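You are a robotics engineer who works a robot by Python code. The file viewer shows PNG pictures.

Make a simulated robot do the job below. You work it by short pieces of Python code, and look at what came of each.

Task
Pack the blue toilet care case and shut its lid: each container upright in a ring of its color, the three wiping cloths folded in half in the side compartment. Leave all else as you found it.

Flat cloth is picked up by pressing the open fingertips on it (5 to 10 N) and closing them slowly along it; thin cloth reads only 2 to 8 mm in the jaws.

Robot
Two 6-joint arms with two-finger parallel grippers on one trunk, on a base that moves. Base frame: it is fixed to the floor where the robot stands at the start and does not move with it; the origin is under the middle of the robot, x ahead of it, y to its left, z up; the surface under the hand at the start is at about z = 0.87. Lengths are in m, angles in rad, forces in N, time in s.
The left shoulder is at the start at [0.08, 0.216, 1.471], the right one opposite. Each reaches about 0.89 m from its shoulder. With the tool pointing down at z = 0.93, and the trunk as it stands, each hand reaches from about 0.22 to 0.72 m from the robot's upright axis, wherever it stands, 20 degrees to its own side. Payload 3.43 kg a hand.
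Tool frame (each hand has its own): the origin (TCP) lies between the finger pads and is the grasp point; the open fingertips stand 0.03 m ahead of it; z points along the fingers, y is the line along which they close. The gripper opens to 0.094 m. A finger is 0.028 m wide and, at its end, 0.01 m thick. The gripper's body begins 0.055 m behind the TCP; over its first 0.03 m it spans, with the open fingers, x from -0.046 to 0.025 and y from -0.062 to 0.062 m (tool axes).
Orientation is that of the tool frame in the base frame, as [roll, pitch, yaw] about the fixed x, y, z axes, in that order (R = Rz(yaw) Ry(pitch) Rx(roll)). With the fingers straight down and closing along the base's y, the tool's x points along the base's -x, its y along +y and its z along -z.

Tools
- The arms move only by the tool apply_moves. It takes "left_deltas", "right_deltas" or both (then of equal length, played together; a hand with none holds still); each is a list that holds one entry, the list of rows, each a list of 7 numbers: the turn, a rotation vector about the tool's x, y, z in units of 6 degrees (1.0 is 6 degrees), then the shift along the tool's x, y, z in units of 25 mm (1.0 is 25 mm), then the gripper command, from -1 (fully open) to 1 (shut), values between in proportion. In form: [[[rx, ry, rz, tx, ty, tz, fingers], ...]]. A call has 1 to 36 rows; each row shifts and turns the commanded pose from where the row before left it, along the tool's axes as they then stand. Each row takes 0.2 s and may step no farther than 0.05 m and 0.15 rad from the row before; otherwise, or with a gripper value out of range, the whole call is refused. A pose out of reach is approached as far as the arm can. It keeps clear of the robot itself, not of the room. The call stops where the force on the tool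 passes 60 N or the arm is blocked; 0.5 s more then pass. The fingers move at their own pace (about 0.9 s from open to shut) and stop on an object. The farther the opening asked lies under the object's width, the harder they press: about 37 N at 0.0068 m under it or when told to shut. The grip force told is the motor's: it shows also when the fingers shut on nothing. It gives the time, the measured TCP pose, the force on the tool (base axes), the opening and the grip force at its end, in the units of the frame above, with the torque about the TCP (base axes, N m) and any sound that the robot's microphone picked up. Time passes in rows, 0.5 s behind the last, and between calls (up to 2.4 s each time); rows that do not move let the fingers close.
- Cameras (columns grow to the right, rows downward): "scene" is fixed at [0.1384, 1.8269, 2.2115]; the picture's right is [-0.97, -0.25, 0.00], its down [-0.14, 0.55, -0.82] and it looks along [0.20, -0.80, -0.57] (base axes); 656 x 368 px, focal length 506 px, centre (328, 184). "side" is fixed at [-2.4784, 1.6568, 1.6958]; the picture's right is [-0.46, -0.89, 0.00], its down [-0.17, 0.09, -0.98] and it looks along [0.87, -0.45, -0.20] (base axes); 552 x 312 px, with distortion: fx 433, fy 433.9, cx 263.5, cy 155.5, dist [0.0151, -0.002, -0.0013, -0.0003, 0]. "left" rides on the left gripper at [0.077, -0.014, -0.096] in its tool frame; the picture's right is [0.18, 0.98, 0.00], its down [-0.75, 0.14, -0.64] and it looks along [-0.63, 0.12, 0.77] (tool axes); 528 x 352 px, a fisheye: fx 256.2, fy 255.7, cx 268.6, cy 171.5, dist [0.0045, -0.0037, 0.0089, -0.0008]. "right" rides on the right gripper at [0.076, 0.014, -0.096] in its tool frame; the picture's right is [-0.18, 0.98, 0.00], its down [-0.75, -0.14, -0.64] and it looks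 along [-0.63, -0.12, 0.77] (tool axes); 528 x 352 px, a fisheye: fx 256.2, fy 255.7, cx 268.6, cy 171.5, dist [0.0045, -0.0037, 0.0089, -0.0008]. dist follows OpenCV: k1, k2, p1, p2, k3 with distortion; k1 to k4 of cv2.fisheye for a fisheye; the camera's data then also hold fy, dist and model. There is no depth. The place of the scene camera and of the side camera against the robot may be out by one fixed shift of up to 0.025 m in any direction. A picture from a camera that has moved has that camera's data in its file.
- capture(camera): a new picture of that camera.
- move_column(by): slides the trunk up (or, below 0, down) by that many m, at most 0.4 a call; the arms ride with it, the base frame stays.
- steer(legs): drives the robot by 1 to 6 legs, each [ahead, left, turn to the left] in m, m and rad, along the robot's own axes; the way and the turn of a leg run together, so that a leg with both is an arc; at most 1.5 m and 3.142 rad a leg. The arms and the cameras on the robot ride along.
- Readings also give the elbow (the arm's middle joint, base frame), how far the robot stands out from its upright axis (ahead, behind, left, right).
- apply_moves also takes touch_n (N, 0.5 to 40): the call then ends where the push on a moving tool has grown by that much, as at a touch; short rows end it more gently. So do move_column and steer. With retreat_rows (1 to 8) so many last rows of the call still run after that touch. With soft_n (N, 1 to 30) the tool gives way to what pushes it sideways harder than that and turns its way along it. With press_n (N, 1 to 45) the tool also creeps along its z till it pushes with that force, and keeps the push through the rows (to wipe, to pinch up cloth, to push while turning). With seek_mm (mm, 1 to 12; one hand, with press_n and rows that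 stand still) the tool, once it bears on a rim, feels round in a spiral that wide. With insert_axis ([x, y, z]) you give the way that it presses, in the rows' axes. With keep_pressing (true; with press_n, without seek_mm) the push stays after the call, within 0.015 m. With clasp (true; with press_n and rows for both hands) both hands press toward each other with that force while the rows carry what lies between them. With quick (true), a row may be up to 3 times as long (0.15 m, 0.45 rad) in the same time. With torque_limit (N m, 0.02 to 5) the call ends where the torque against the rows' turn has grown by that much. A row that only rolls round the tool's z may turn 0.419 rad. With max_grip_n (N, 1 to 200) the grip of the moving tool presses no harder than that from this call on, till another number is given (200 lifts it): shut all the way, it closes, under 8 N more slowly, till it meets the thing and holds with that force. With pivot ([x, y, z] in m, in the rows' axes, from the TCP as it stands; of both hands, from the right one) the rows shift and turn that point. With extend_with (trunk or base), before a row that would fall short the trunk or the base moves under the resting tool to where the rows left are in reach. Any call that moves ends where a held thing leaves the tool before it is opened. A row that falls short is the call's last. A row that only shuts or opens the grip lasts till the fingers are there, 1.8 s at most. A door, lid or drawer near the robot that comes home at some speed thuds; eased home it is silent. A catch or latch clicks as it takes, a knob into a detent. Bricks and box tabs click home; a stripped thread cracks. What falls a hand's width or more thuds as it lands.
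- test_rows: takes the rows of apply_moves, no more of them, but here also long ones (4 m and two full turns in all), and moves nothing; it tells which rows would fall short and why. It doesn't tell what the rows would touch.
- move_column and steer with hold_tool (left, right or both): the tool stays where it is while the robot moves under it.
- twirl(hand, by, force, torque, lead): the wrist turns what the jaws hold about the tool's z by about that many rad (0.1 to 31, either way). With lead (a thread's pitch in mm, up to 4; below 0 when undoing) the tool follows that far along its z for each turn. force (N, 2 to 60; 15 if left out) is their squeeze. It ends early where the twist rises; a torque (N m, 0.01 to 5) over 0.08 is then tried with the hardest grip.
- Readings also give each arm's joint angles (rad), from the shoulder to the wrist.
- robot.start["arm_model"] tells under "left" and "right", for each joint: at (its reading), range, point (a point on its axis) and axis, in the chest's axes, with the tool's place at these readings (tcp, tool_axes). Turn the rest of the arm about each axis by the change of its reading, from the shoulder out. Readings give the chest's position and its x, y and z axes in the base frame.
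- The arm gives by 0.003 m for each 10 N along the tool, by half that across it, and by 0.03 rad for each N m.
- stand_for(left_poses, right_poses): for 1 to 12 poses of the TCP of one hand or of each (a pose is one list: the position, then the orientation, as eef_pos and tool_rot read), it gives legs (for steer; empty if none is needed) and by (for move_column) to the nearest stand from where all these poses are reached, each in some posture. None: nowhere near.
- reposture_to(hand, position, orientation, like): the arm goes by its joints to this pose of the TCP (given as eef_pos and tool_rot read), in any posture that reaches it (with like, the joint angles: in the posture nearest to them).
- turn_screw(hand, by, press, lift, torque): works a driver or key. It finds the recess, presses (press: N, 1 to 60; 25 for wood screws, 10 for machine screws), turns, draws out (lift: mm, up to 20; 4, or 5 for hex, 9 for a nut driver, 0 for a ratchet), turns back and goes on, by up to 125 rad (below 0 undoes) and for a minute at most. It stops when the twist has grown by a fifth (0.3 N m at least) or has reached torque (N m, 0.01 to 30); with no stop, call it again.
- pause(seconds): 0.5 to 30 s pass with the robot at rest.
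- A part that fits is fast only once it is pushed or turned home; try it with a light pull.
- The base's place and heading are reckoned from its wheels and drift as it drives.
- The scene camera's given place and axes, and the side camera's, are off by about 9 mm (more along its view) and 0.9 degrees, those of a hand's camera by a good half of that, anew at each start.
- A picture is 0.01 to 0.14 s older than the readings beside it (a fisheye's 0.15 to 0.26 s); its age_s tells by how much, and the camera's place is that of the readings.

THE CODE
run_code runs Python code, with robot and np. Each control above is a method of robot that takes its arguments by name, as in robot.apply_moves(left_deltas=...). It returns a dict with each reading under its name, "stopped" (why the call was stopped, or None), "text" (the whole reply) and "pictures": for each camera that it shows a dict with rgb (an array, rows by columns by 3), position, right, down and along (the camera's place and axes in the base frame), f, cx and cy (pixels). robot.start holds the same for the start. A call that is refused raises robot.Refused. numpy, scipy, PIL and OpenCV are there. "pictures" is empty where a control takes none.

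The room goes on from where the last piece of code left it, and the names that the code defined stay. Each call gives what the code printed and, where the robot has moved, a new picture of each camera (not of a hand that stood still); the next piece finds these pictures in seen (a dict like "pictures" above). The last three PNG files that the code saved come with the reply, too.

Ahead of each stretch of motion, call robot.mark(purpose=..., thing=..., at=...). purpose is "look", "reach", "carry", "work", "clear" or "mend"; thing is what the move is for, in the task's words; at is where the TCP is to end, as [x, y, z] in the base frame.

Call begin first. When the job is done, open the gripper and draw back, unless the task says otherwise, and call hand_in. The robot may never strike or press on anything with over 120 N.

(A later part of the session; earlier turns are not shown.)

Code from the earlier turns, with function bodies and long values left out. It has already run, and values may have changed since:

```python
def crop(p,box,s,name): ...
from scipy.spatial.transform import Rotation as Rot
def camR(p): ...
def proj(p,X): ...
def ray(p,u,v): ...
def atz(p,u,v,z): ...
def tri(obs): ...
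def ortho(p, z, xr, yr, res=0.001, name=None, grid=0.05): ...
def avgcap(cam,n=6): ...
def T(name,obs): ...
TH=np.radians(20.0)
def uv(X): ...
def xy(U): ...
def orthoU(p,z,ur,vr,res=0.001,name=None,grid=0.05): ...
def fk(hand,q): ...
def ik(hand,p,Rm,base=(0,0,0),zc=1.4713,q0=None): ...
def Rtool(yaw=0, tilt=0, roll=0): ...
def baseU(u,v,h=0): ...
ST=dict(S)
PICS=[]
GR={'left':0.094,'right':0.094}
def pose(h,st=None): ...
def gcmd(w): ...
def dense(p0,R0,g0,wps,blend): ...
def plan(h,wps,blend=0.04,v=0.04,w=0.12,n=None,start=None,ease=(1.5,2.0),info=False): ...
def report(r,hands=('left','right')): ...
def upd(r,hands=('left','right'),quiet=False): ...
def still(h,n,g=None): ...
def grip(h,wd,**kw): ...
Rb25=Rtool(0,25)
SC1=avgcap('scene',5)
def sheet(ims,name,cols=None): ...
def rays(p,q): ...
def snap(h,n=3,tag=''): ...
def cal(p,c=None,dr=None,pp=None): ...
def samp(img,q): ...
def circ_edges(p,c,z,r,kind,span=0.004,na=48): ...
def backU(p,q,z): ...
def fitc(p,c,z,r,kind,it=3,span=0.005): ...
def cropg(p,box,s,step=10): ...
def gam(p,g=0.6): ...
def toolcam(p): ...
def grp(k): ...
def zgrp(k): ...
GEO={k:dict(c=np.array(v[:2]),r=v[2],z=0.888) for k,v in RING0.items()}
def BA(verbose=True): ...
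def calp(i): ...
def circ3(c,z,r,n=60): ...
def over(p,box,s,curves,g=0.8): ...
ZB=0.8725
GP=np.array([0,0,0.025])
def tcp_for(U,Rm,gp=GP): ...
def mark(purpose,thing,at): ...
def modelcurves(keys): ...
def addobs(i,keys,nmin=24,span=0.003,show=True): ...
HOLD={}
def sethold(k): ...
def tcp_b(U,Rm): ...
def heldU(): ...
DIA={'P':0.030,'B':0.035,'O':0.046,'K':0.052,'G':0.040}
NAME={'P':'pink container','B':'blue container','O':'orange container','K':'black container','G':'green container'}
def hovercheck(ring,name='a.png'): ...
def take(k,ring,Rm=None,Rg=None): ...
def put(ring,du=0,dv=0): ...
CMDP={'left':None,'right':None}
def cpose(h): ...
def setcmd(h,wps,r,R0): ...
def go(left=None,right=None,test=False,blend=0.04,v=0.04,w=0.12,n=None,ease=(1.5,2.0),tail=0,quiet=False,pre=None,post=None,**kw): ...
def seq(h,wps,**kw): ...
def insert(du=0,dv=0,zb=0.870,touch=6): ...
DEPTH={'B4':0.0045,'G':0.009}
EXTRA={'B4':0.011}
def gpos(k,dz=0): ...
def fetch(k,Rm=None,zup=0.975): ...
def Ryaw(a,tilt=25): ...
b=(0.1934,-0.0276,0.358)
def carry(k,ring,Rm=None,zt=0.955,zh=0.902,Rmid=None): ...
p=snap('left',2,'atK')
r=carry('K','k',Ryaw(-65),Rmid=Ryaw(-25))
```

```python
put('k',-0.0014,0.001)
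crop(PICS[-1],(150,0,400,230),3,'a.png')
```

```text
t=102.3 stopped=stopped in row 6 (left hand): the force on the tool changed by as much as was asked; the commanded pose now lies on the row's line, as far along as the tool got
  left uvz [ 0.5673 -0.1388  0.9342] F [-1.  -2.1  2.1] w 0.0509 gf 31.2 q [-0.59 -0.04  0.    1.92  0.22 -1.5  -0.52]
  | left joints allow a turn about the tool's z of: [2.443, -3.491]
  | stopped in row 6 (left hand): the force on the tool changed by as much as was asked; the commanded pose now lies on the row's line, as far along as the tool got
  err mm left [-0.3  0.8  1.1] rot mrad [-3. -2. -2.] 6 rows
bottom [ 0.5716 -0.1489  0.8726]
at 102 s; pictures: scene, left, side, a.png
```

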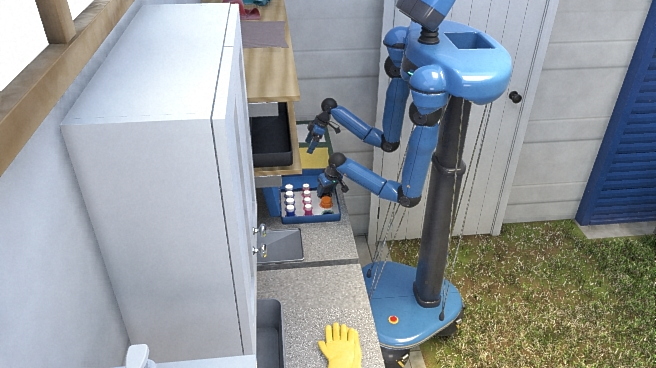

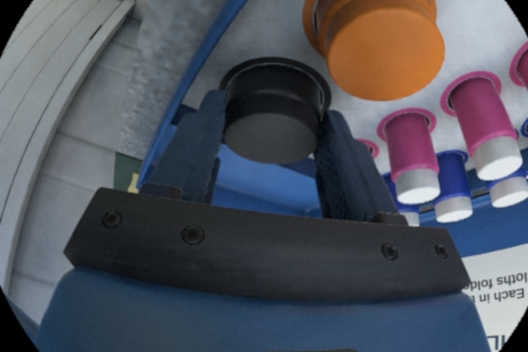

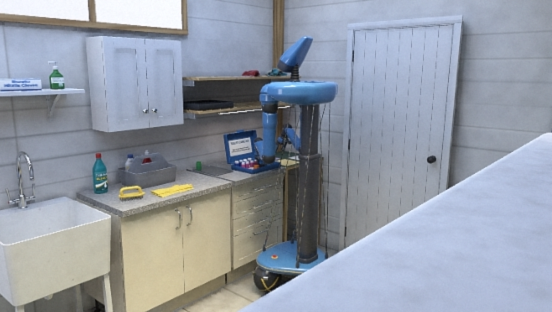

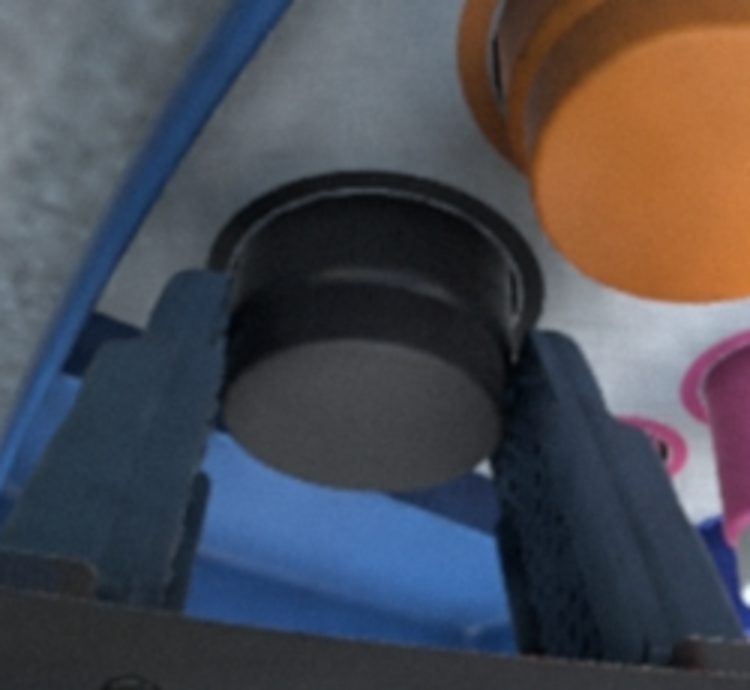

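```python
GEO['G'].update(c=np.array([0.951,0.213]))
DIA['K']=0.051
r=fetch('G'); assert not r['stopped']
p=snap('left',2,'atG'); over(cal(p),(150,0,400,200),3.5,modelcurves(['G'])+[circ3(GEO['G']['c'],ZB,0.02)],g=0.7).save('b.png')
r=grip('left',0.031); assert abs(r['left_grip_width']-0.040)<0.005
r=carry('G','g'); hovercheck('g');
```

```text
t=107.2 stopped=None
  left uvz [0.9406 0.2131 0.9533] F [ 1.7 -1.7  1.1] w 0.0579 gf 0.1 q [ 0.14  0.85  0.    0.61  0.07 -1.03 -0.17]
  | left joints allow a turn about the tool's z of: [2.793, -3.142]
  err mm left [0.2 0.1 0.6] rot mrad [-0. -2. -1.] 22 rows
t=108.5 stopped=None
  left uvz [0.9402 0.2133 0.9531] F [ 1.6 -1.8  0.9] w 0.0404 gf 35.1 q [ 0.14  0.85  0.    0.62  0.07 -1.03 -0.17]
  | left_mean force: [2.13, -1.06, 0.97]
  | right_mean force: [-1.48, -0.64, 0.23]
  | left joints allow a turn about the tool's z of: [2.793, -3.142]
t=112.1 stopped=None
  left uvz [ 0.5618 -0.0135  0.984 ] F [ 0.1 -2.5 -0.7] w 0.0403 gf 34.4 q [-0.56 -0.2   0.    2.24 -0.23 -1.67  0.49]
  | left joints allow a turn about the tool's z of: [3.491, -2.443]
  err mm left [-0.3 -0.2  1.4] rot mrad [ 1.  5. -1.] 17 rows
held bottom [ 0.5722 -0.0136  0.9033] axis [ 0.005 -0.002  1.   ] ring [ 0.5729 -0.0135]
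[]
at 112 s; pictures: scene, left, side, b.png, a.png
```

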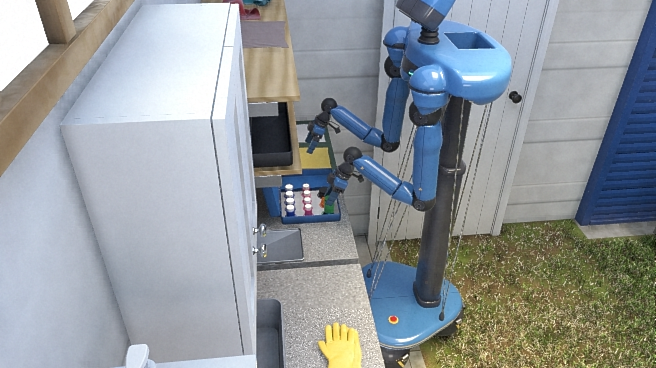

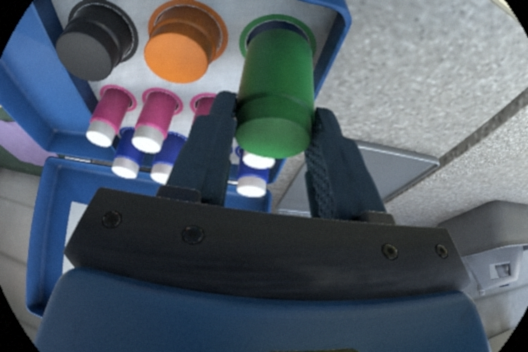

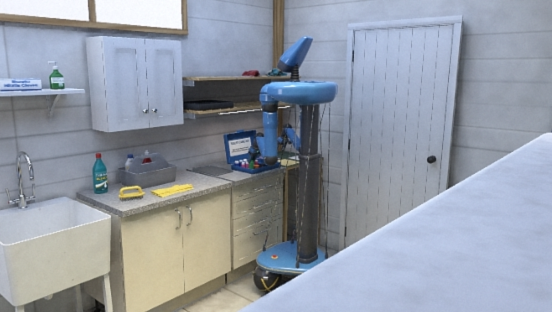

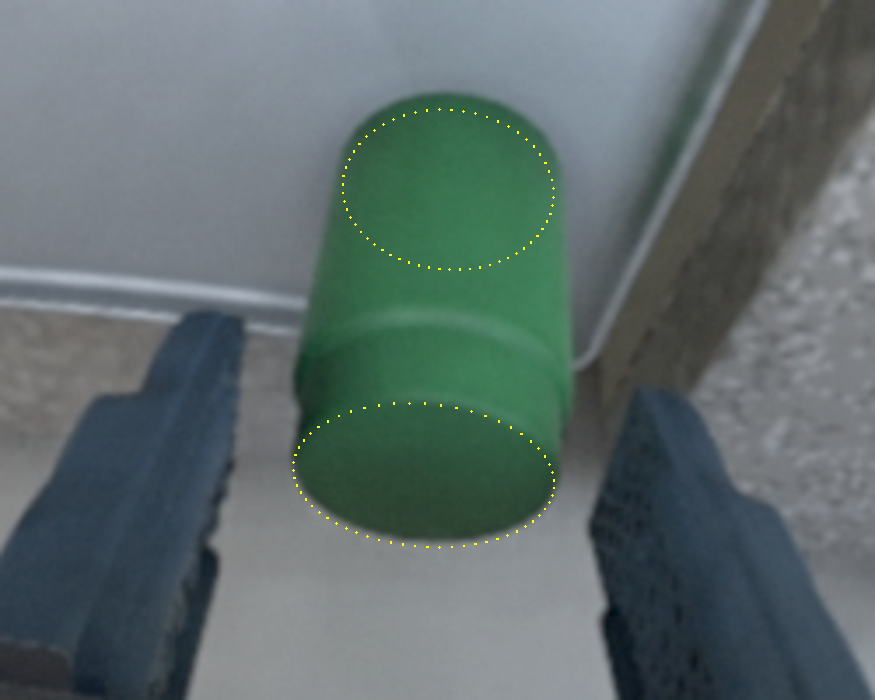

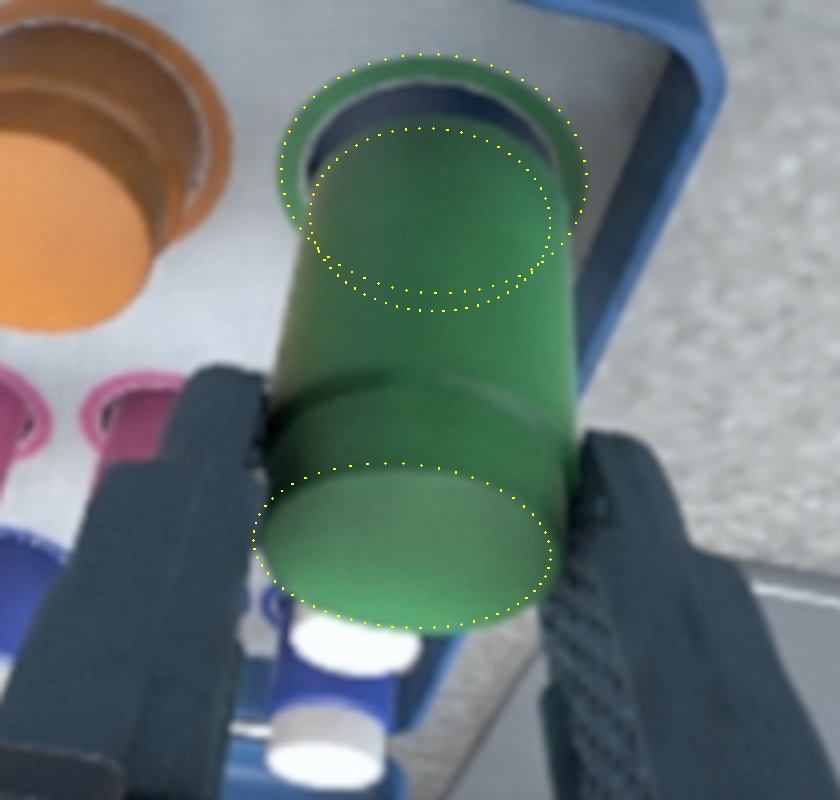

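```python
put('g',0.0034,-0.0009)
crop(PICS[-1],(150,0,400,230),3,'a.png')
sheet([orthoU(calp(i),0.872,(0.45,1.05),(-0.98,-0.30),0.001) for i in(1,3,5,7)],'b.png',2)
```

```text
t=113.8 stopped=None
  left uvz [ 0.5654 -0.0147  0.9529] F [-0.9 -1.2  4.3] w 0.0403 gf 35.0 q [-0.56 -0.22  0.    2.15 -0.22 -1.56  0.52]
  | left joints allow a turn about the tool's z of: [3.491, -2.443]
  err mm left [-0.1 -0.5  2.6] rot mrad [ 1.  3. -1.] 7 rows
bottom [ 0.576  -0.0148  0.8723]
at 114 s; pictures: scene, left, side, a.png, b.png
```

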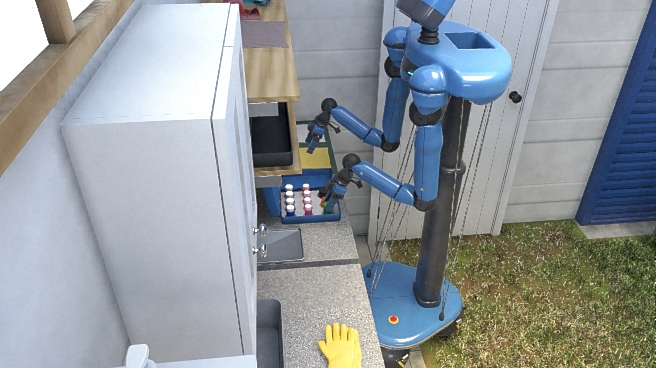

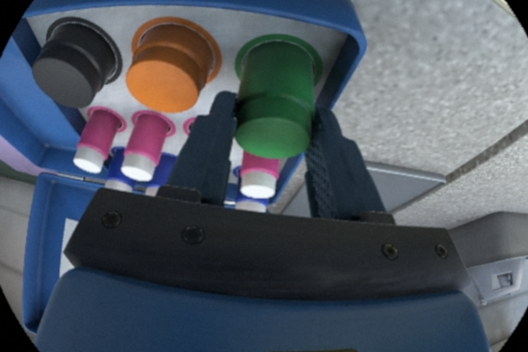

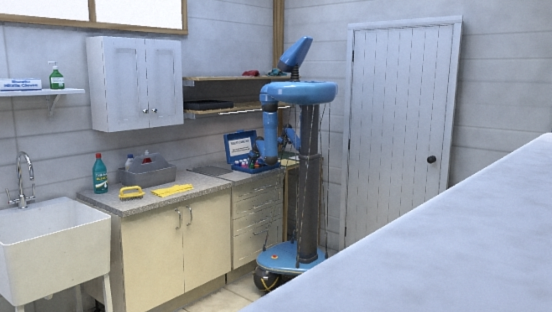

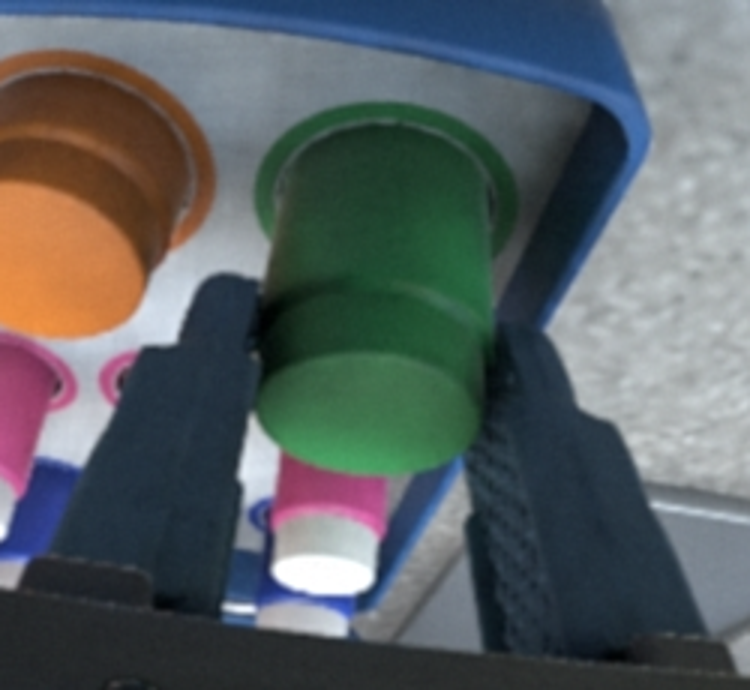

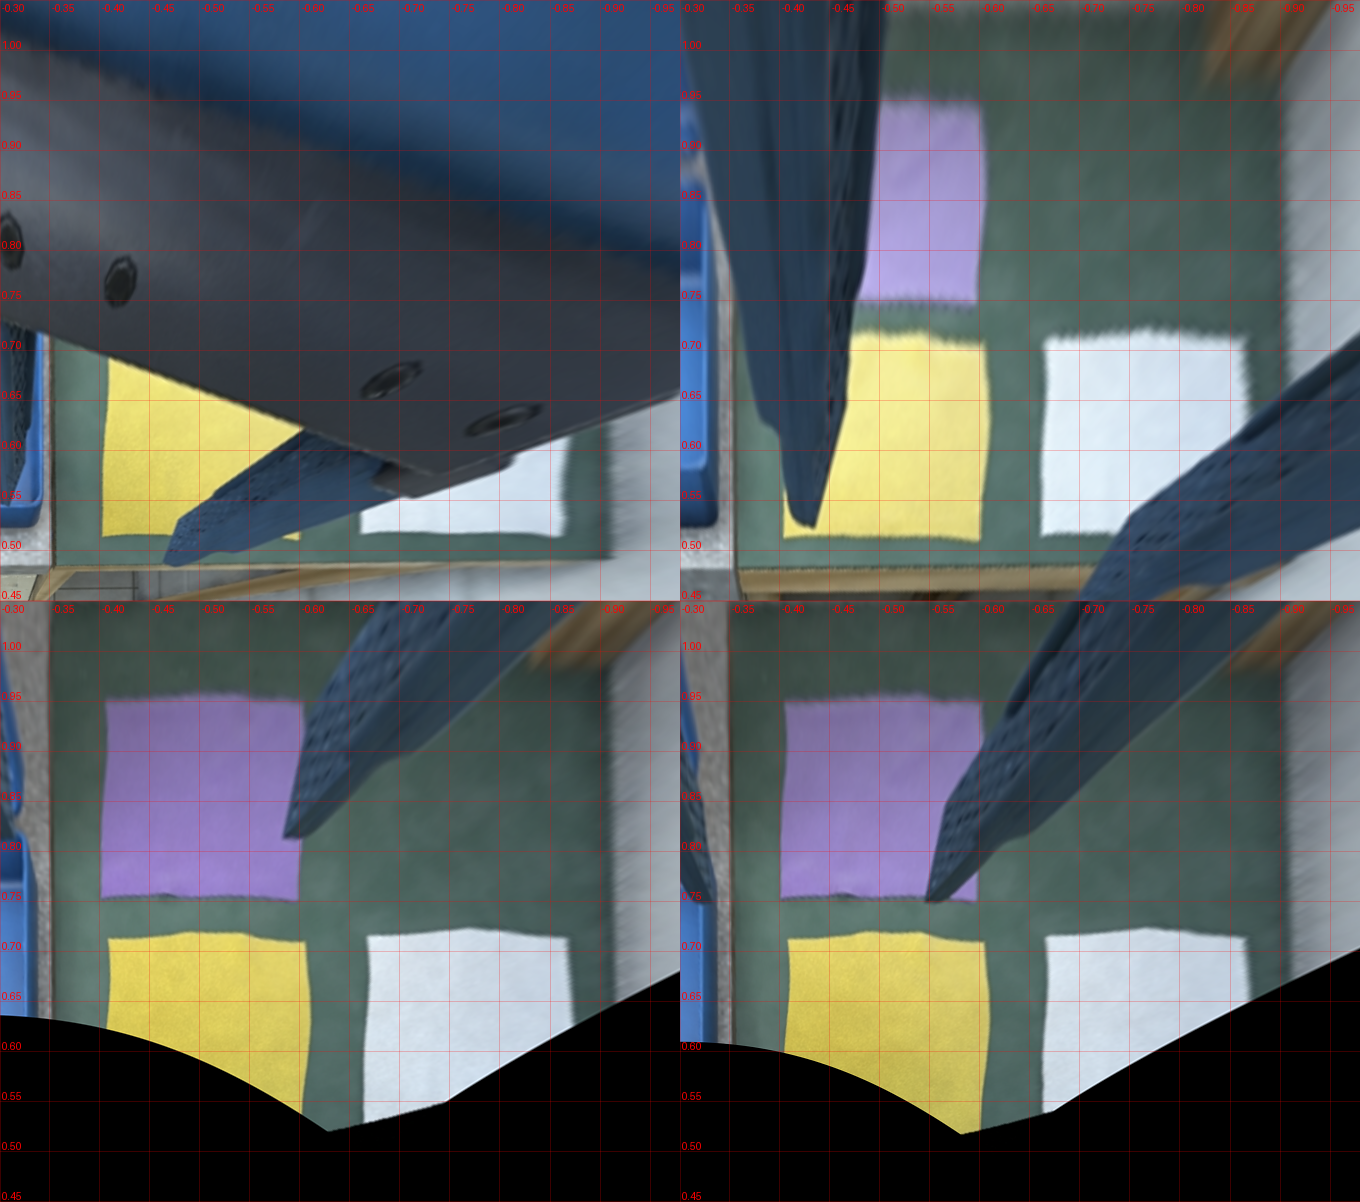

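```python
for h in('left','right'):
    t,Rm,pts=fk(h,np.zeros(7)); print(h,np.round(pts,4).tolist(),np.round(t,4),np.round(Rm,3).tolist())
def aik(h,p,Rm,b,zc):
    sg=1 if h=='left' else -1
    cb,sb=np.cos(b[2]),np.sin(b[2]); Rb=np.array([[cb,-sb,0],[sb,cb,0],[0,0,1]])
    sh=np.array([b[0],b[1],zc])+Rb@[0.0796,sg*0.2156,0]; W=p-0.205*Rm[:,2]; d=W-sh
    rho=np.hypot(d[0],d[1]); e=np.array([d[0]/rho,d[1]/rho,0]); yaw=(np.arctan2(e[1],e[0])-b[2]+np.pi)%(2*np.pi)-np.pi
    l1,l2=0.364,0.320; D=np.linalg.norm(d); Dc=min(D,l1+l2-1e-6)
    a=np.arccos(np.clip((l1*l1+Dc*Dc-l2*l2)/(2*l1*Dc),-1,1)); ang=np.arctan2(rho,-d[2])-a
    E=sh+l1*(np.sin(ang)*e+np.array([0,0,-np.cos(ang)])); f=(W-E)/np.linalg.norm(W-E)
    bend=np.arccos(np.clip((Dc*Dc-l1*l1-l2*l2)/(2*l1*l2),-1,1)); fa=ang+bend+FOFF
    fx=np.sin(fa)*e+np.array([0,0,-np.cos(fa)])
    return dict(D=D,yaw=yaw,sp=ang,el=bend,wp=np.arccos(np.clip(fx@Rm[:,2],-1,1)),S=sh,E=E,W=W)
FOFF=0
for h in('left','right'):
    p_,R_=pose(h); a=aik(h,p_,R_,(0.1923,-0.0246,0.358),1.4215); print(h,{k:np.round(v,3) for k,v in a.items()},ST[h+'_joint angles'],ST[h+'_elbow'])
```

```text
left [[0.0796, 0.2156, 0.1021], [0.0796, 0.2156, 0.0002], [0.0796, 0.2155, -0.1085], [0.1168, 0.2156, -0.3622], [0.0798, 0.2156, -0.4638], [0.0798, 0.2156, -0.6797], [0.0798, 0.2156, -0.7497]] [ 0.0798  0.2156 -0.8847] [[-1.0, -0.0, 0.0], [-0.0, 1.0, 0.0], [-0.0, 0.0, -1.0]]
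right [[0.0796, -0.2157, 0.1021], [0.0796, -0.2157, 0.0002], [0.0797, -0.2156, -0.1085], [0.1167, -0.2157, -0.3622], [0.0797, -0.2157, -0.4638], [0.0798, -0.2156, -0.6798], [0.0798, -0.2157, -0.7498]] [ 0.0798 -0.2156 -0.8848] [[-1.0, 0.0, 0.0], [0.0, 1.0, 0.0], [-0.0, 0.0, -1.0]]
left {'D': np.float64(0.391), 'yaw': np.float64(-0.564), 'sp': np.float64(-0.11), 'el': np.float64(1.931), 'wp': np.float64(1.45), 'S': array([0.191, 0.205, 1.422]), 'E': array([0.152, 0.213, 1.06 ]), 'W': array([0.456, 0.15 , 1.139])} [-0.562, -0.215, 0.0, 2.154, -0.225, -1.564, 0.515] [0.152, 0.214, 1.06]
right {'D': np.float64(0.372), 'yaw': np.float64(-0.404), 'sp': np.float64(0.02), 'el': np.float64(1.998), 'wp': np.float64(1.612), 'S': array([ 0.342, -0.199,  1.422]), 'E': array([ 0.35 , -0.199,  1.058]), 'W': array([ 0.638, -0.212,  1.196])} [0.398, -0.08, 0.0, 2.215, 0.168, -1.728, -0.337] [0.35, -0.199, 1.057]
at 114 s; pictures: none, as the robot has not moved
```

```python
FOFF=0.116
def Rp(yaw,tilt,lean): return Rot.from_euler('z',np.radians(yaw)).as_matrix()@Rtool(0,tilt,lean)
TIP=np.array([0,0,0.03])
def pair(C,yaw,tA,tB,lean,sA=-0.072,sB=0.075):
    d=np.array([np.cos(np.radians(yaw)),np.sin(np.radians(yaw)),0]); out=[]
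    for s,tl in((sA,tA),(sB,tB)):
        Rm=Rp(yaw,tl,lean); up=np.array([0,0,0.014*abs(np.sin(np.radians(tl)))])
        out.append((xy(np.array(C)+s*d+up)-Rm@TIP,Rm))
    return out
def spheres(a,p,Rm,h):
    S_=[]; sg=-1 if h=='left' else 1
    for t in np.linspace(0.3,1,5): S_.append((*(a['S']+t*(a['E']-a['S'])),0.05))
    for t in np.linspace(0.1,0.9,9): S_.append((*(a['E']+t*(a['W']-a['E'])),0.042))
    S_.append((*a['W'],0.048))
    for z in(-0.16,-0.125): S_.append((*(p+Rm@[0,0,z]),0.042))
    for y in(-0.03,0,0.03): S_.append((*(p+Rm@[-0.010,y,-0.08]),0.036))
    S_.append((*(p+Rm@[0.082,sg*0.014,-0.108]),0.024))
    return np.array(S_)
def evalp(pp,hB,b,zc):
    hA='left' if hB=='right' else 'right'; sp=[]; m=[]
    for h,(p,Rm) in zip((hA,hB),pp):
        a=aik(h,p,Rm,b,zc); sp.append(spheres(a,p,Rm,h))
        m+=[(0.672-a['D'])/0.03,(2.566-0.218-a['el'])/0.2,(2.007-a['wp'])/0.15,(a['E'][2]-0.96)/0.03]
    dd=np.linalg.norm(sp[0][:,None,:3]-sp[1][None,:,:3],axis=2)-sp[0][:,None,3]-sp[1][None,:,3]
    return m+[dd.min()/0.02]
def stage(name,tA=20,tB=0):
    if name=='Y': return [pair((0.612,-0.504,0.872),0,tA,tB,0),pair((0.62,-0.48,0.99),0,tA,tB,10)]
    if name=='C': return [pair((0.64,-0.36,1.01),0,tA,tB,15),pair((0.64,-0.22,1.0),0,tA,tB,15),pair((0.64,-0.21,0.96),0,tA,tB,15),pair((0.64,-0.293,0.878),0,tA,tB,20)]
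    if name=='Wv': return [pair((0.615,-0.764,0.872),-90,tA,tB,0),pair((0.63,-0.70,0.99),-70,tA,tB,15)]
    if name=='Wu': return [pair((0.615,-0.764,0.872),0,tA,tB,0),pair((0.62,-0.74,0.99),0,tA,tB,0)]
    if name=='Pu': return [pair((0.852,-0.502,0.872),0,tA,tB,0),pair((0.80,-0.502,0.99),0,tA,tB,0)]
    if name=='Pv': return [pair((0.852,-0.502,0.872),90,tA,tB,0),pair((0.80,-0.502,0.99),70,tA,tB,0)]
from scipy.optimize import differential_evolution
def basemargin(u,v,hd):
    # outline of the base: three rounded corners
    c=np.array([[u+0.2*np.cos(a),v+0.2*np.sin(a)] for a in np.radians([hd+60,hd-60,hd+180])]); r=0.145
    o=np.concatenate([np.linspace(c[i],c[(i+1)%3],12) for i in range(3)])
    m1=(o[:,1].min()-r+0.90)
    du=np.maximum(0.47-o[:,0],0); dv=np.maximum(-0.40-o[:,1],0); m2=np.hypot(du,dv).min()-r
    return min(m1,m2)
def search(PPs,hB,show=True):
    def f(x):
        b=baseU(x[0],x[1],x[2]); m=min(min(evalp(pp,hB,b,x[3])) for pp in PPs)
        return -m+50*max(0,0.02-basemargin(*x[:3]))
    s=differential_evolution(f,[(0.05,0.28),(-0.62,-0.05),(-40,40),(1.3,1.50)],maxiter=25,popsize=10,seed=1,polish=False)
    print(hB,np.round(s.x,3),'margin',round(-s.fun,2)); return s.x
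for nm,PPs in [('C',stage('C')),('Y+C',stage('Y')+stage('C'))]:
    print(nm)
    for hB in('left','right'): search(PPs,hB)
print('Wv'); search(stage('Wv'),'right'); search(stage('Wv')+stage('C'),'right')
print('Wu'); search(stage('Wu'),'left')
print('Pv'); search(stage('Pv'),'left')
for tA,tB in((20,0),(30,10)):
    print('Pu',tA,tB); search(stage('Pu',tA,tB),'right'); search(stage('Pu',tA,tB),'left')
```

```text
C
left [  0.149  -0.233 -18.101   1.498] margin 0.24
right [ 0.268 -0.609 34.68   1.499] margin 1.69
Y+C
left [  0.115  -0.201 -39.507   1.495] margin -0.33
right [ 0.274 -0.612 31.513  1.499] margin 1.17
Wv
right [  0.161  -0.485 -14.503   1.499] margin 1.89
right [ 0.236 -0.535 19.851  1.489] margin 1.47
Wu
left [  0.123  -0.534 -39.842   1.496] margin 1.14
Pv
left [ 0.211 -0.543  3.059  1.413] margin 0.47
Pu 20 0
right [ 0.279 -0.605 35.251  1.496] margin 0.9
left [  0.125  -0.407 -33.752   1.306] margin -0.51
Pu 30 10
right [ 0.277 -0.619 34.497  1.491] margin 1.56
left [  0.121  -0.366 -36.879   1.341] margin 0.01
at 114 s; pictures: none, as the robot has not moved
```

```python
def search(PPs,hB,umax=0.25):
    def f(x):
        b=baseU(x[0],x[1],x[2]); m=min(min(evalp(pp,hB,b,x[3])) for pp in PPs)
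        return -m+50*max(0,0.025-basemargin(*x[:3]))
    s=differential_evolution(f,[(0.1,umax),(-0.62,-0.4),(-10,40),(1.36,1.49)],maxiter=30,popsize=10,seed=1,polish=False)
    print(hB,np.round(s.x,3),'margin',round(-s.fun,2)); return s.x
ALL=stage('Y')+stage('C')+stage('Wv')+stage('Pu',30,10)
x=search(ALL,'right')
def table(x,PPs):
    for pp in PPs: print(np.round(evalp(pp,'right',baseU(*x[:3]),x[3]),1))
    print('base',basemargin(*x[:3]))
table(x,ALL)
# room under the table and along the wall, from the earlier right-hand pictures
Ra,Rb_=calp(1),cal(PICS[3])
print('jerry can top',[np.round(uv(atz(Rb_,a/2.5,b/2.5,z)),2) for a,b in((765,0),(665,45)) for z in(0.0,)])
print('leg left',np.round(uv(tri([(Ra,668/2.5,35/2.5),(Rb_,800/2.5,0)])[0]),2))
print('leg right foot',np.round(uv(atz(Ra,425/2.5,205/2.5,0)),3),np.round(uv(atz(Rb_,465/2.5,2/2.5,0)),3))
print('door foot',np.round(uv(atz(Ra,350/2.5,60/2.5,0)),3),np.round(uv(atz(Ra,318/2.5,92/2.5,0)),3))
sheet([orthoU(Ra,0.0,(0.0,1.2),(-1.2,-0.1),0.002,grid=0.1),orthoU(Rb_,0.0,(0.0,1.2),(-1.2,-0.1),0.002,grid=0.1),orthoU(SC1,0.0,(-0.5,0.7),(-1.2,-0.1),0.002,grid=0.1)],'a.png')
crop(SC1,(300,0,600,300),4,'b.png')
```

```text
right [ 0.245 -0.606 33.125  1.49 ] margin 0.93
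[6.1 4.  4.9 5.6 5.1 4.6 2.6 5.6 1.9]
[8.6 2.5 2.  5.5 7.8 3.  0.9 5.6 1.9]
[9.2 2.2 2.2 5.5 5.8 4.2 1.6 6.2 1.9]
[8.6 2.5 3.  5.5 2.3 6.8 3.1 8.1 1.9]
[7.6 3.1 3.8 5.5 1.4 7.7 4.1 8.3 1.9]
[5.9 4.1 5.3 5.6 2.1 7.  5.2 6.6 1.9]
[1.7 7.4 4.6 6.9 7.9 2.9 2.9 6.1 1.9]
[ 6.5  3.7  3.4  5.8 11.6  0.9  2.2  6.4  1.9]
[1.3 7.8 7.4 7.  1.  8.3 5.  7.7 1.6]
[5.  4.7 4.3 6.2 4.4 5.1 1.8 6.7 1.1]
base 0.040068165028930625
jerry can top [array([ 0.82, -0.44,  0.  ]), array([ 0.81, -0.65,  0.  ])]
leg left [ 0.46 -0.37  0.66]
leg right foot [ 0.516 -0.891  0.   ] [ 0.511 -0.892  0.   ]
door foot [ 0.214 -0.826  0.   ] [ 0.216 -0.914  0.   ]
at 114 s; pictures: a.png, b.png
```

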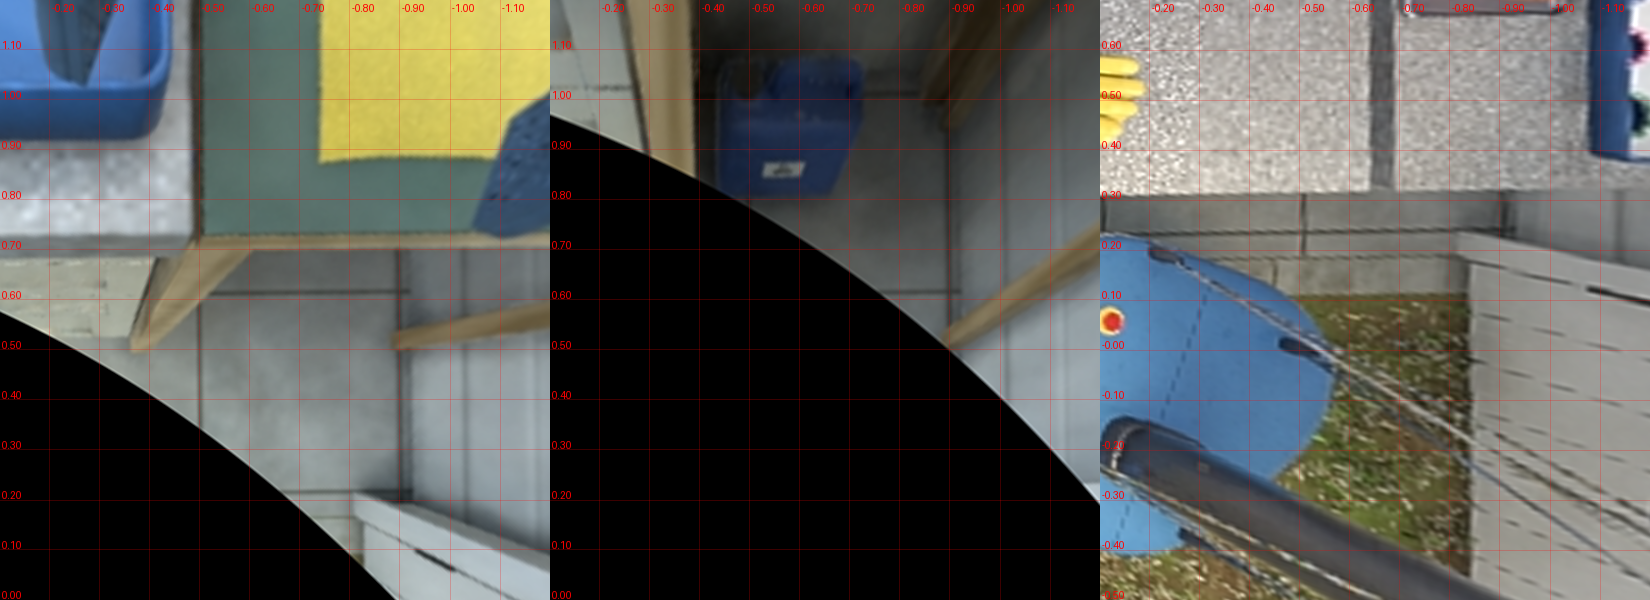

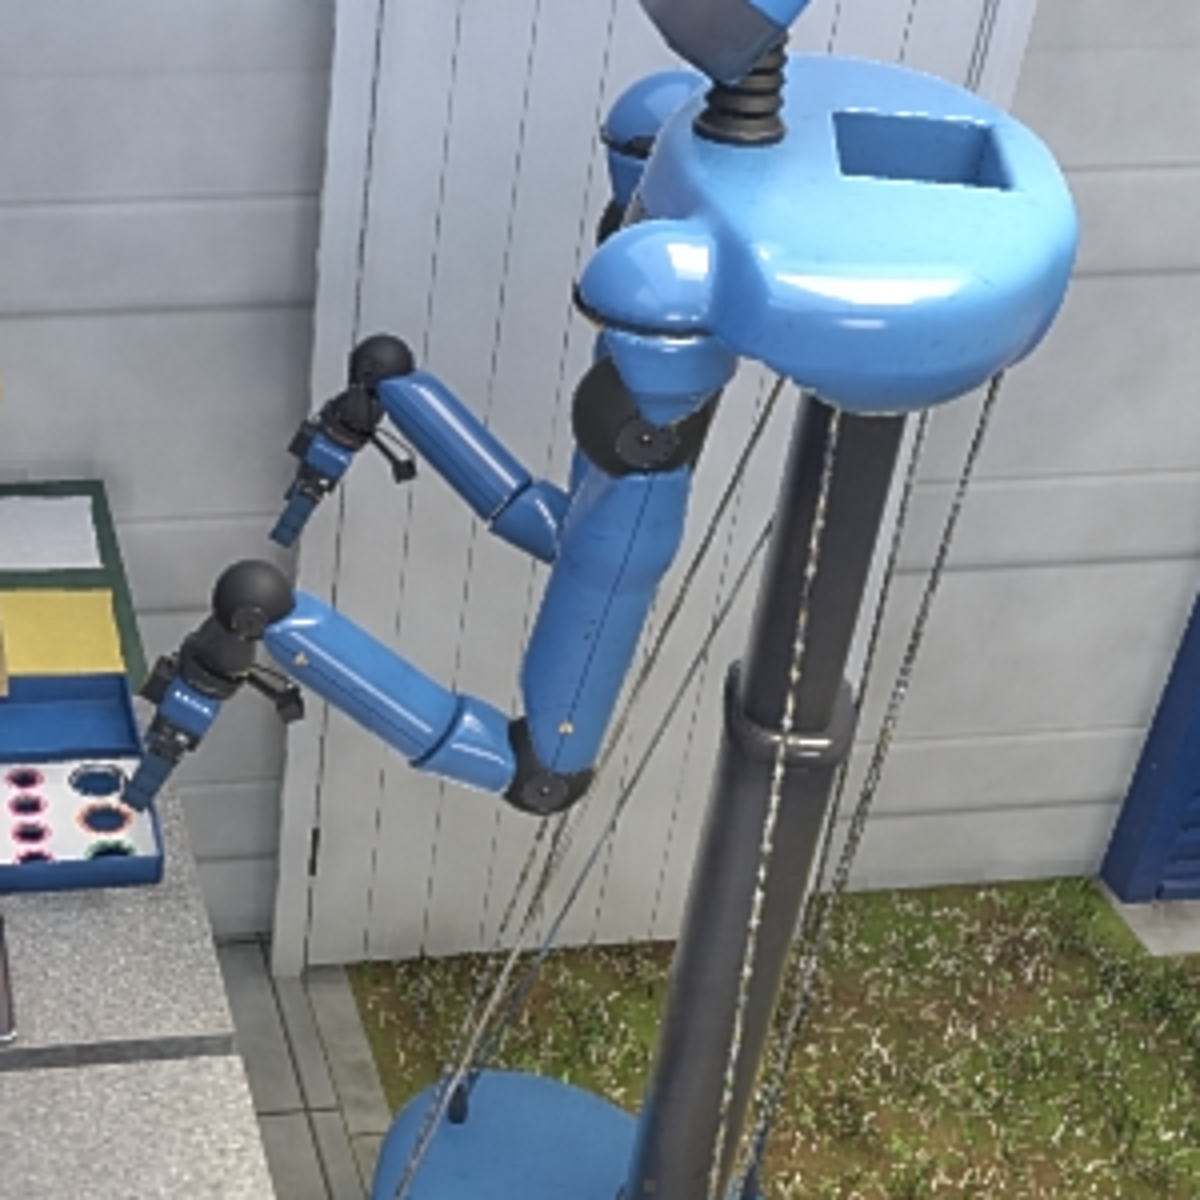

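```python
def boxd(o,ur,vr):
    du=np.maximum(np.maximum(ur[0]-o[:,0],o[:,0]-ur[1]),0); dv=np.maximum(np.maximum(vr[0]-o[:,1],o[:,1]-vr[1]),0); return np.hypot(du,dv).min()
def basemargin(u,v,hd,parts=False):
    a=np.radians(hd); R2=np.array([[np.cos(a),-np.sin(a)],[np.sin(a),np.cos(a)]])
    c=np.array([[0.10,0.135],[0.10,-0.135],[-0.14,0]])@R2.T+[u,v]; r=0.168
    o=np.concatenate([np.linspace(c[i],c[(i+1)%3],12) for i in range(3)]); ch=np.array([[-0.07,0]])@R2.T+[u,v]
    m=[boxd(o,(-1,0.215),(-2,-0.81))-r,boxd(o,(-1,2),(-2,-0.91))-r,boxd(o,(0.49,0.55),(-0.92,-0.865))-r,boxd(o,(0.475,1.1),(-0.405,1))-r,boxd(ch,(-1,0.215),(-2,-0.81))-0.275]
    return np.round(m,3) if parts else min(m)
print('now',basemargin(0.172,-0.092,0.5,True))
def search(PPs,hB,umax=0.25):
    def f(x):
        b=baseU(x[0],x[1],x[2]); m=min(min(evalp(pp,hB,b,x[3])) for pp in PPs)
        return -m+100*max(0,0.028-basemargin(*x[:3]))
    s=differential_evolution(f,[(0.1,umax),(-0.62,-0.3),(-20,40),(1.33,1.49)],maxiter=30,popsize=10,seed=1,polish=False)
    print(hB,np.round(s.x,3),'margin',round(-s.fun,2)); return s.x
x=search(ALL,'right'); table(x,ALL)
x=search(stage('Y')+stage('C')+stage('Wv'),'right'); table(x,ALL)
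x=search(stage('Pu',30,10),'right'); x=search(stage('Pu',35,15),'right'); x=search(stage('Pv'),'left')
```

```text
now [0.419 0.516 0.507 0.034 0.442]
right [ 0.19  -0.494 10.987  1.433] margin -0.58
[6.7 3.6 3.2 3.6 4.7 4.9 1.6 4.1 0.6]
[ 8.7  2.5  0.2  3.8  6.7  3.6 -0.1  4.4  0.2]
[10.3  1.6  0.2  3.6  4.9  4.8  0.7  5.4  1.9]
[11.1  1.2  1.3  3.6  2.   7.1  2.4  7.3  1.9]
[10.3  1.6  2.3  3.7  1.3  7.8  3.3  7.4  1.9]
[7.7 3.  3.2 3.7 2.  7.1 4.1 5.5 1.9]
[1.8 7.3 4.3 5.6 6.7 3.6 1.4 3.6 1.9]
[6.3 3.9 2.5 4.4 9.9 1.8 0.3 3.6 1.9]
[ 2.2  6.9  5.8  5.1 -0.6 11.7  6.5 10.   1.6]
[ 5.5  4.3  3.   4.6  2.6  6.6  1.9  6.7 -0.6]
base 0.02806599371610896
right [ 0.19  -0.495  9.322  1.467] margin 0.58
[6.  4.1 3.9 4.8 3.7 5.6 2.4 5.3 0.7]
[8.2 2.7 0.8 4.8 5.9 4.1 0.6 5.5 0.6]
[9.8 1.9 0.9 4.8 4.2 5.3 1.4 6.5 1.9]
[10.5  1.5  2.1  4.9  1.3  7.8  3.2  8.6  1.9]
[9.6 2.  3.1 4.9 0.6 8.8 4.2 8.9 1.9]
[6.9 3.5 3.9 4.9 1.1 8.1 5.  7.  1.9]
[1.3 7.8 5.  6.7 5.8 4.2 2.1 4.8 1.9]
[5.9 4.1 3.1 5.4 9.1 2.2 1.1 4.8 1.9]
[ 1.7  7.4  6.5  6.3 -1.3 11.7  6.8 10.7  1.6]
[ 5.2  4.6  3.6  5.6  1.9  7.2  2.7  8.  -0.6]
base 0.028255054939804125
right [ 0.188 -0.499  6.432  1.389] margin -0.61
right [ 0.189 -0.496  7.61   1.428] margin -0.45
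left [ 0.174 -0.48  -1.698  1.365] margin 0.22
at 114 s; pictures: none, as the robot has not moved
```

```python
mark('clear','green container',pose('left')[0]+[0,0,0.047])
grip('left',0.049)
r=upd(robot.move_column(by=0.047)); CMDP.update(left=None,right=None)
Lc=snap('left',3,'allin')
assert pose('left')[0][2]>0.995
mark('reach','yellow wiping cloth',xy([0.565,-0.357,1.0]))
r=upd(robot.steer(legs=[[-0.016,-0.393,float(np.radians(7.5))]])); STAND=2
def baseNow():
    b=ST['robot x, y, heading']; return (b[0],b[1],b[2]),ST['chest position'][2]
b,zc=baseNow(); print(np.round(uv([b[0],b[1],0]),3),np.degrees(b[2]-TH),zc)
L4=snap('left',3,'st2'); R4=snap('right',3,'st2')
crop(Lc,(0,0,528,352),2,'a.png')
sheet([orthoU(cal(p),0.872,(0.45,1.0),(-0.95,-0.15),0.001) for p in(L4,R4)],'b.png',2)
```

```text
t=114.6 stopped=None
  left uvz [ 0.5654 -0.0148  0.9513] F [-0.5 -1.9  1.8] w 0.0493 gf 0.1 q [-0.56 -0.22  0.    2.15 -0.23 -1.56  0.52]
  | left_mean force: [0.01, -1.45, 3.17]
  | right_mean force: [-1.4, -0.69, 0.19]
  | left joints allow a turn about the tool's z of: [3.491, -2.443]
t=115.8 stopped=None
  left uvz [ 0.5654 -0.0142  0.9986] F [ 0.9 -2.9 -0.7] w 0.0493 gf 0.0 q [-0.56 -0.22  0.    2.15 -0.23 -1.56  0.52]
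  right uvz [ 0.6135 -0.4169  1.0567] F [ 0.7 -0.4  0.8] w 0.094 gf 0.1 q [ 0.4  -0.08  0.    2.22  0.17 -1.73 -0.34]
t=118.9 stopped=None
  left uvz [ 0.5619 -0.3565  0.9988] F [ 0.9 -2.5 -0.5] w 0.0493 gf 0.1 q [-0.56 -0.22  0.    2.15 -0.23 -1.56  0.52]
  right uvz [ 0.6612 -0.7496  1.0574] F [-0.3  0.1  1.2] w 0.094 gf 0.1 q [ 0.4  -0.08  0.    2.22  0.17 -1.73 -0.34]
[ 0.18  -0.483  0.   ] 7.6738615048187615 1.4683
at 119 s; pictures: scene, right, left, side, a.png, b.png
```

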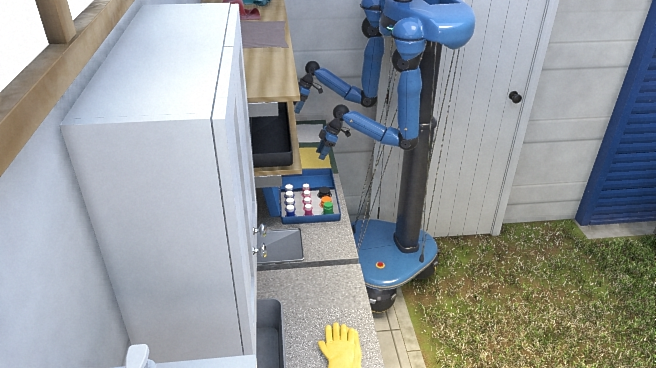

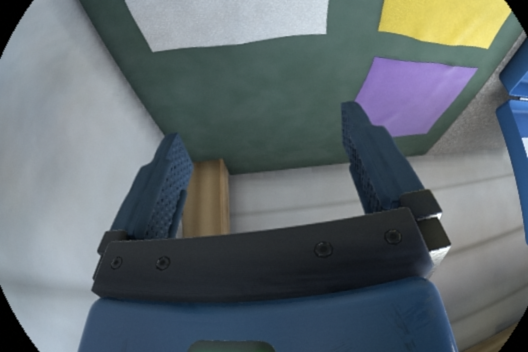

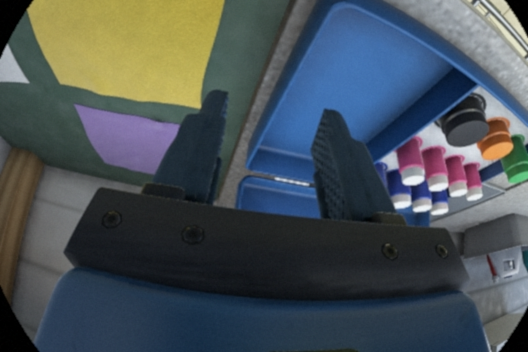

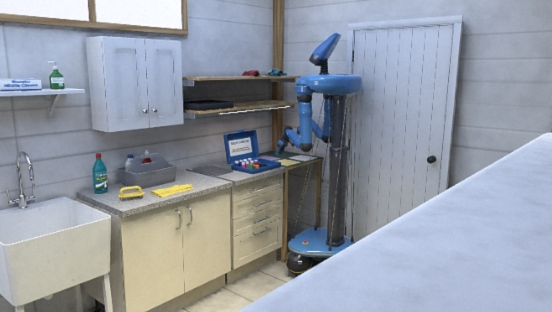

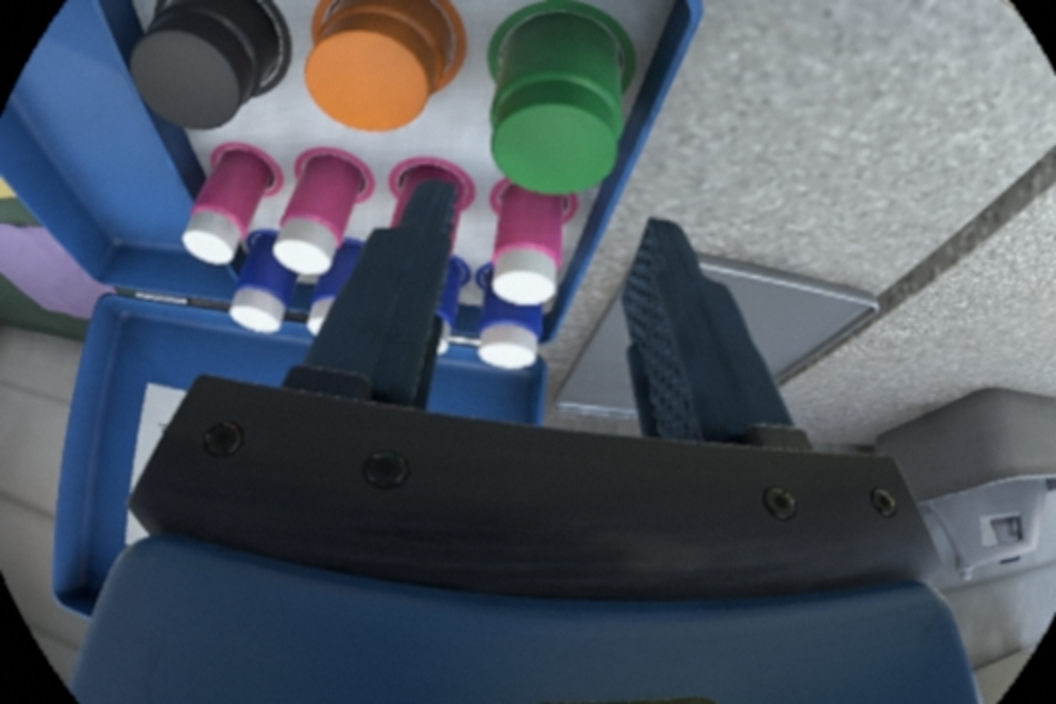

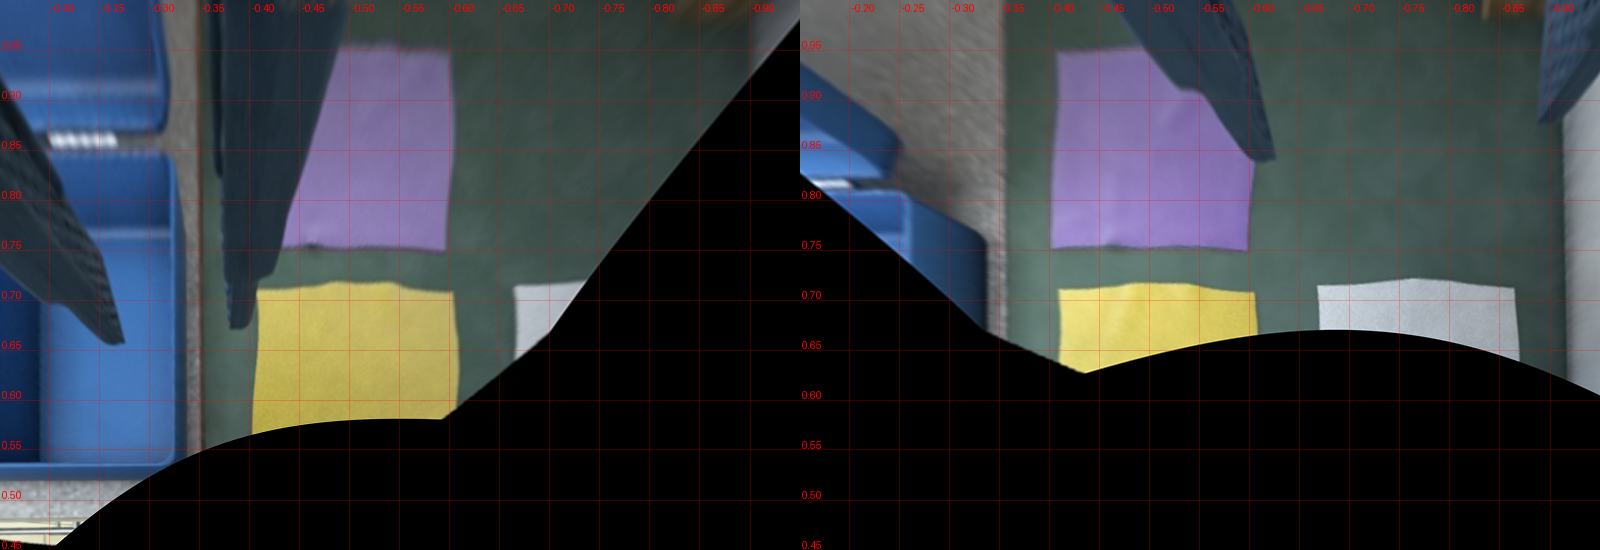

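```python
def tipp(U,yaw,tilt,lean=0):
    Rm=Rp(yaw,tilt,lean); up=0.014*abs(np.sin(np.radians(tilt)))
    return xy(np.array(U,float)+[0,0,up])-Rm@TIP,Rm
def W_(U,yaw,tilt,lean=0,g=None):
    p,Rm=tipp(U,yaw,tilt,lean); return (p,Rm,g)
def integ(h,rows,start=None):
    p,Rm=start if start is not None else cpose(h); out=[]
    for r_ in rows:
        p=p+Rm@np.array(r_[3:6])*0.025; Rm=Rm@Rot.from_rotvec(np.array(r_[:3])*np.radians(6)).as_matrix(); out.append((p,Rm))
    return out
def check2(left,right,starts=None,base=None,show=False,**kw):
    st=starts or {h:cpose(h) for h in('left','right')}; d={'left':left,'right':right}
    N=max(plan(h,x,info=True,start=st[h],**kw) for h,x in d.items())
    tr={h:integ(h,plan(h,x,n=N,start=st[h],**kw)[0],st[h]) for h,x in d.items()}
    b,zc=base or baseNow(); M=np.array([evalp([a,c],'right',b,zc) for a,c in zip(tr['left'],tr['right'])])
    if show: print(np.round(M,1))
    print(N,'rows; min margins (A reach, elbow, wrist, z | B reach, elbow, wrist, z | gap/2cm)',np.round(M.min(0),1))
    return {h:tr[h][-1] for h in tr}
ZT=0.872
YA,YB=np.array([0.544,-0.5025]),np.array([0.690,-0.5065])
lw=[W_([*YA,0.95],0,20,0,0.05),W_([*YA,ZT+0.006],0,20,0,0.05)]
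rw=[W_([*YB,0.97],0,0,0,0.05),W_([*YB,ZT+0.006],0,0,0,0.05)]
check2(lw,rw,show=True,blend=0.05)
go(left=lw,right=rw,blend=0.05,test=True);
```

```text
[[ 9.3  2.1  3.   4.9  9.9  1.8  1.8  4.8 12.7]
 [ 9.1  2.2  2.8  4.9  9.5  2.   1.6  4.8 10.5]
 [ 8.8  2.4  2.7  4.8  9.   2.3  1.3  4.9  8.1]
 [ 8.5  2.6  2.6  4.8  8.2  2.7  1.   4.9  5.2]
 [ 8.2  2.7  2.5  4.8  7.4  3.2  0.7  5.1  2.8]
 [ 7.7  3.   2.5  4.8  6.4  3.8  0.6  5.3  1.8]
 [ 7.1  3.4  2.8  4.8  5.2  4.6  0.8  5.5  0.7]
 [ 6.4  3.8  3.3  4.8  4.3  5.2  1.6  5.5  0.4]
 [ 6.   4.1  3.6  4.8  3.7  5.6  2.2  5.5  0.4]
 [ 5.8  4.2  3.8  4.8  3.5  5.8  2.4  5.5  0.4]]
10 rows; min margins (A reach, elbow, wrist, z | B reach, elbow, wrist, z | gap/2cm) [5.8 2.1 2.5 4.8 3.5 1.8 0.6 4.8 0.4]
10 every row is in reach
at 119 s; pictures: scene, side
```

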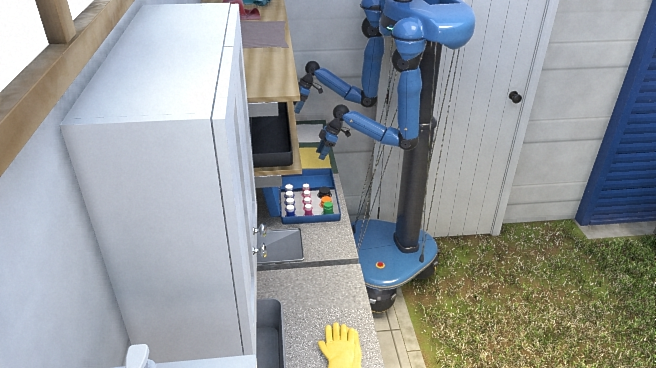

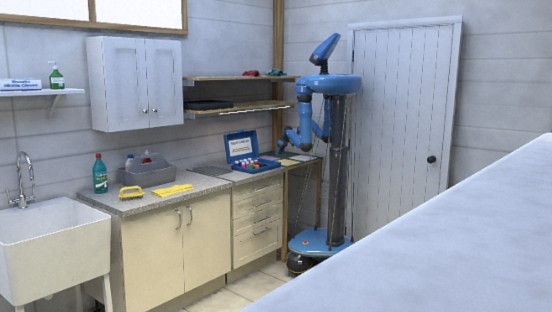

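```python
mark('reach','yellow wiping cloth',rw[-1][0])
go(left=lw,right=rw,blend=0.05,ease=(1.5,3),tail=1)
La=snap('left',2,'overY'); Ra=snap('right',2,'overY')
sheet([orthoU(cal(p),0.872,(0.48,0.78),(-0.65,-0.35),0.0005) for p in(La,Ra)],'a.png',2)
```

```text
t=121.4 stopped=None
  left uvz [ 0.5333 -0.5038  0.9108] F [ 0.6 -1.8  0.3] w 0.0493 gf 0.0 q [-0.95 -0.05  0.    1.73 -0.26 -1.45  0.82]
  right uvz [ 0.69   -0.5076  0.9081] F [1.6 0.2 1.9] w 0.0492 gf 0.1 q [-0.28  0.23  0.    1.42  0.   -1.65  0.42]
  | left joints allow a turn about the tool's z of: [3.84, -2.094]
  | right joints allow a turn about the tool's z of: [2.443, -3.316]
  err mm left [-0.5 -1.3 -0.2] rot mrad [ 6.  2. -1.] 12 rows
  err mm right [ 0.  -1.1  0.1] rot mrad [ 4. -0. -0.] 12 rows
at 121 s; pictures: scene, right, left, side, a.png
```

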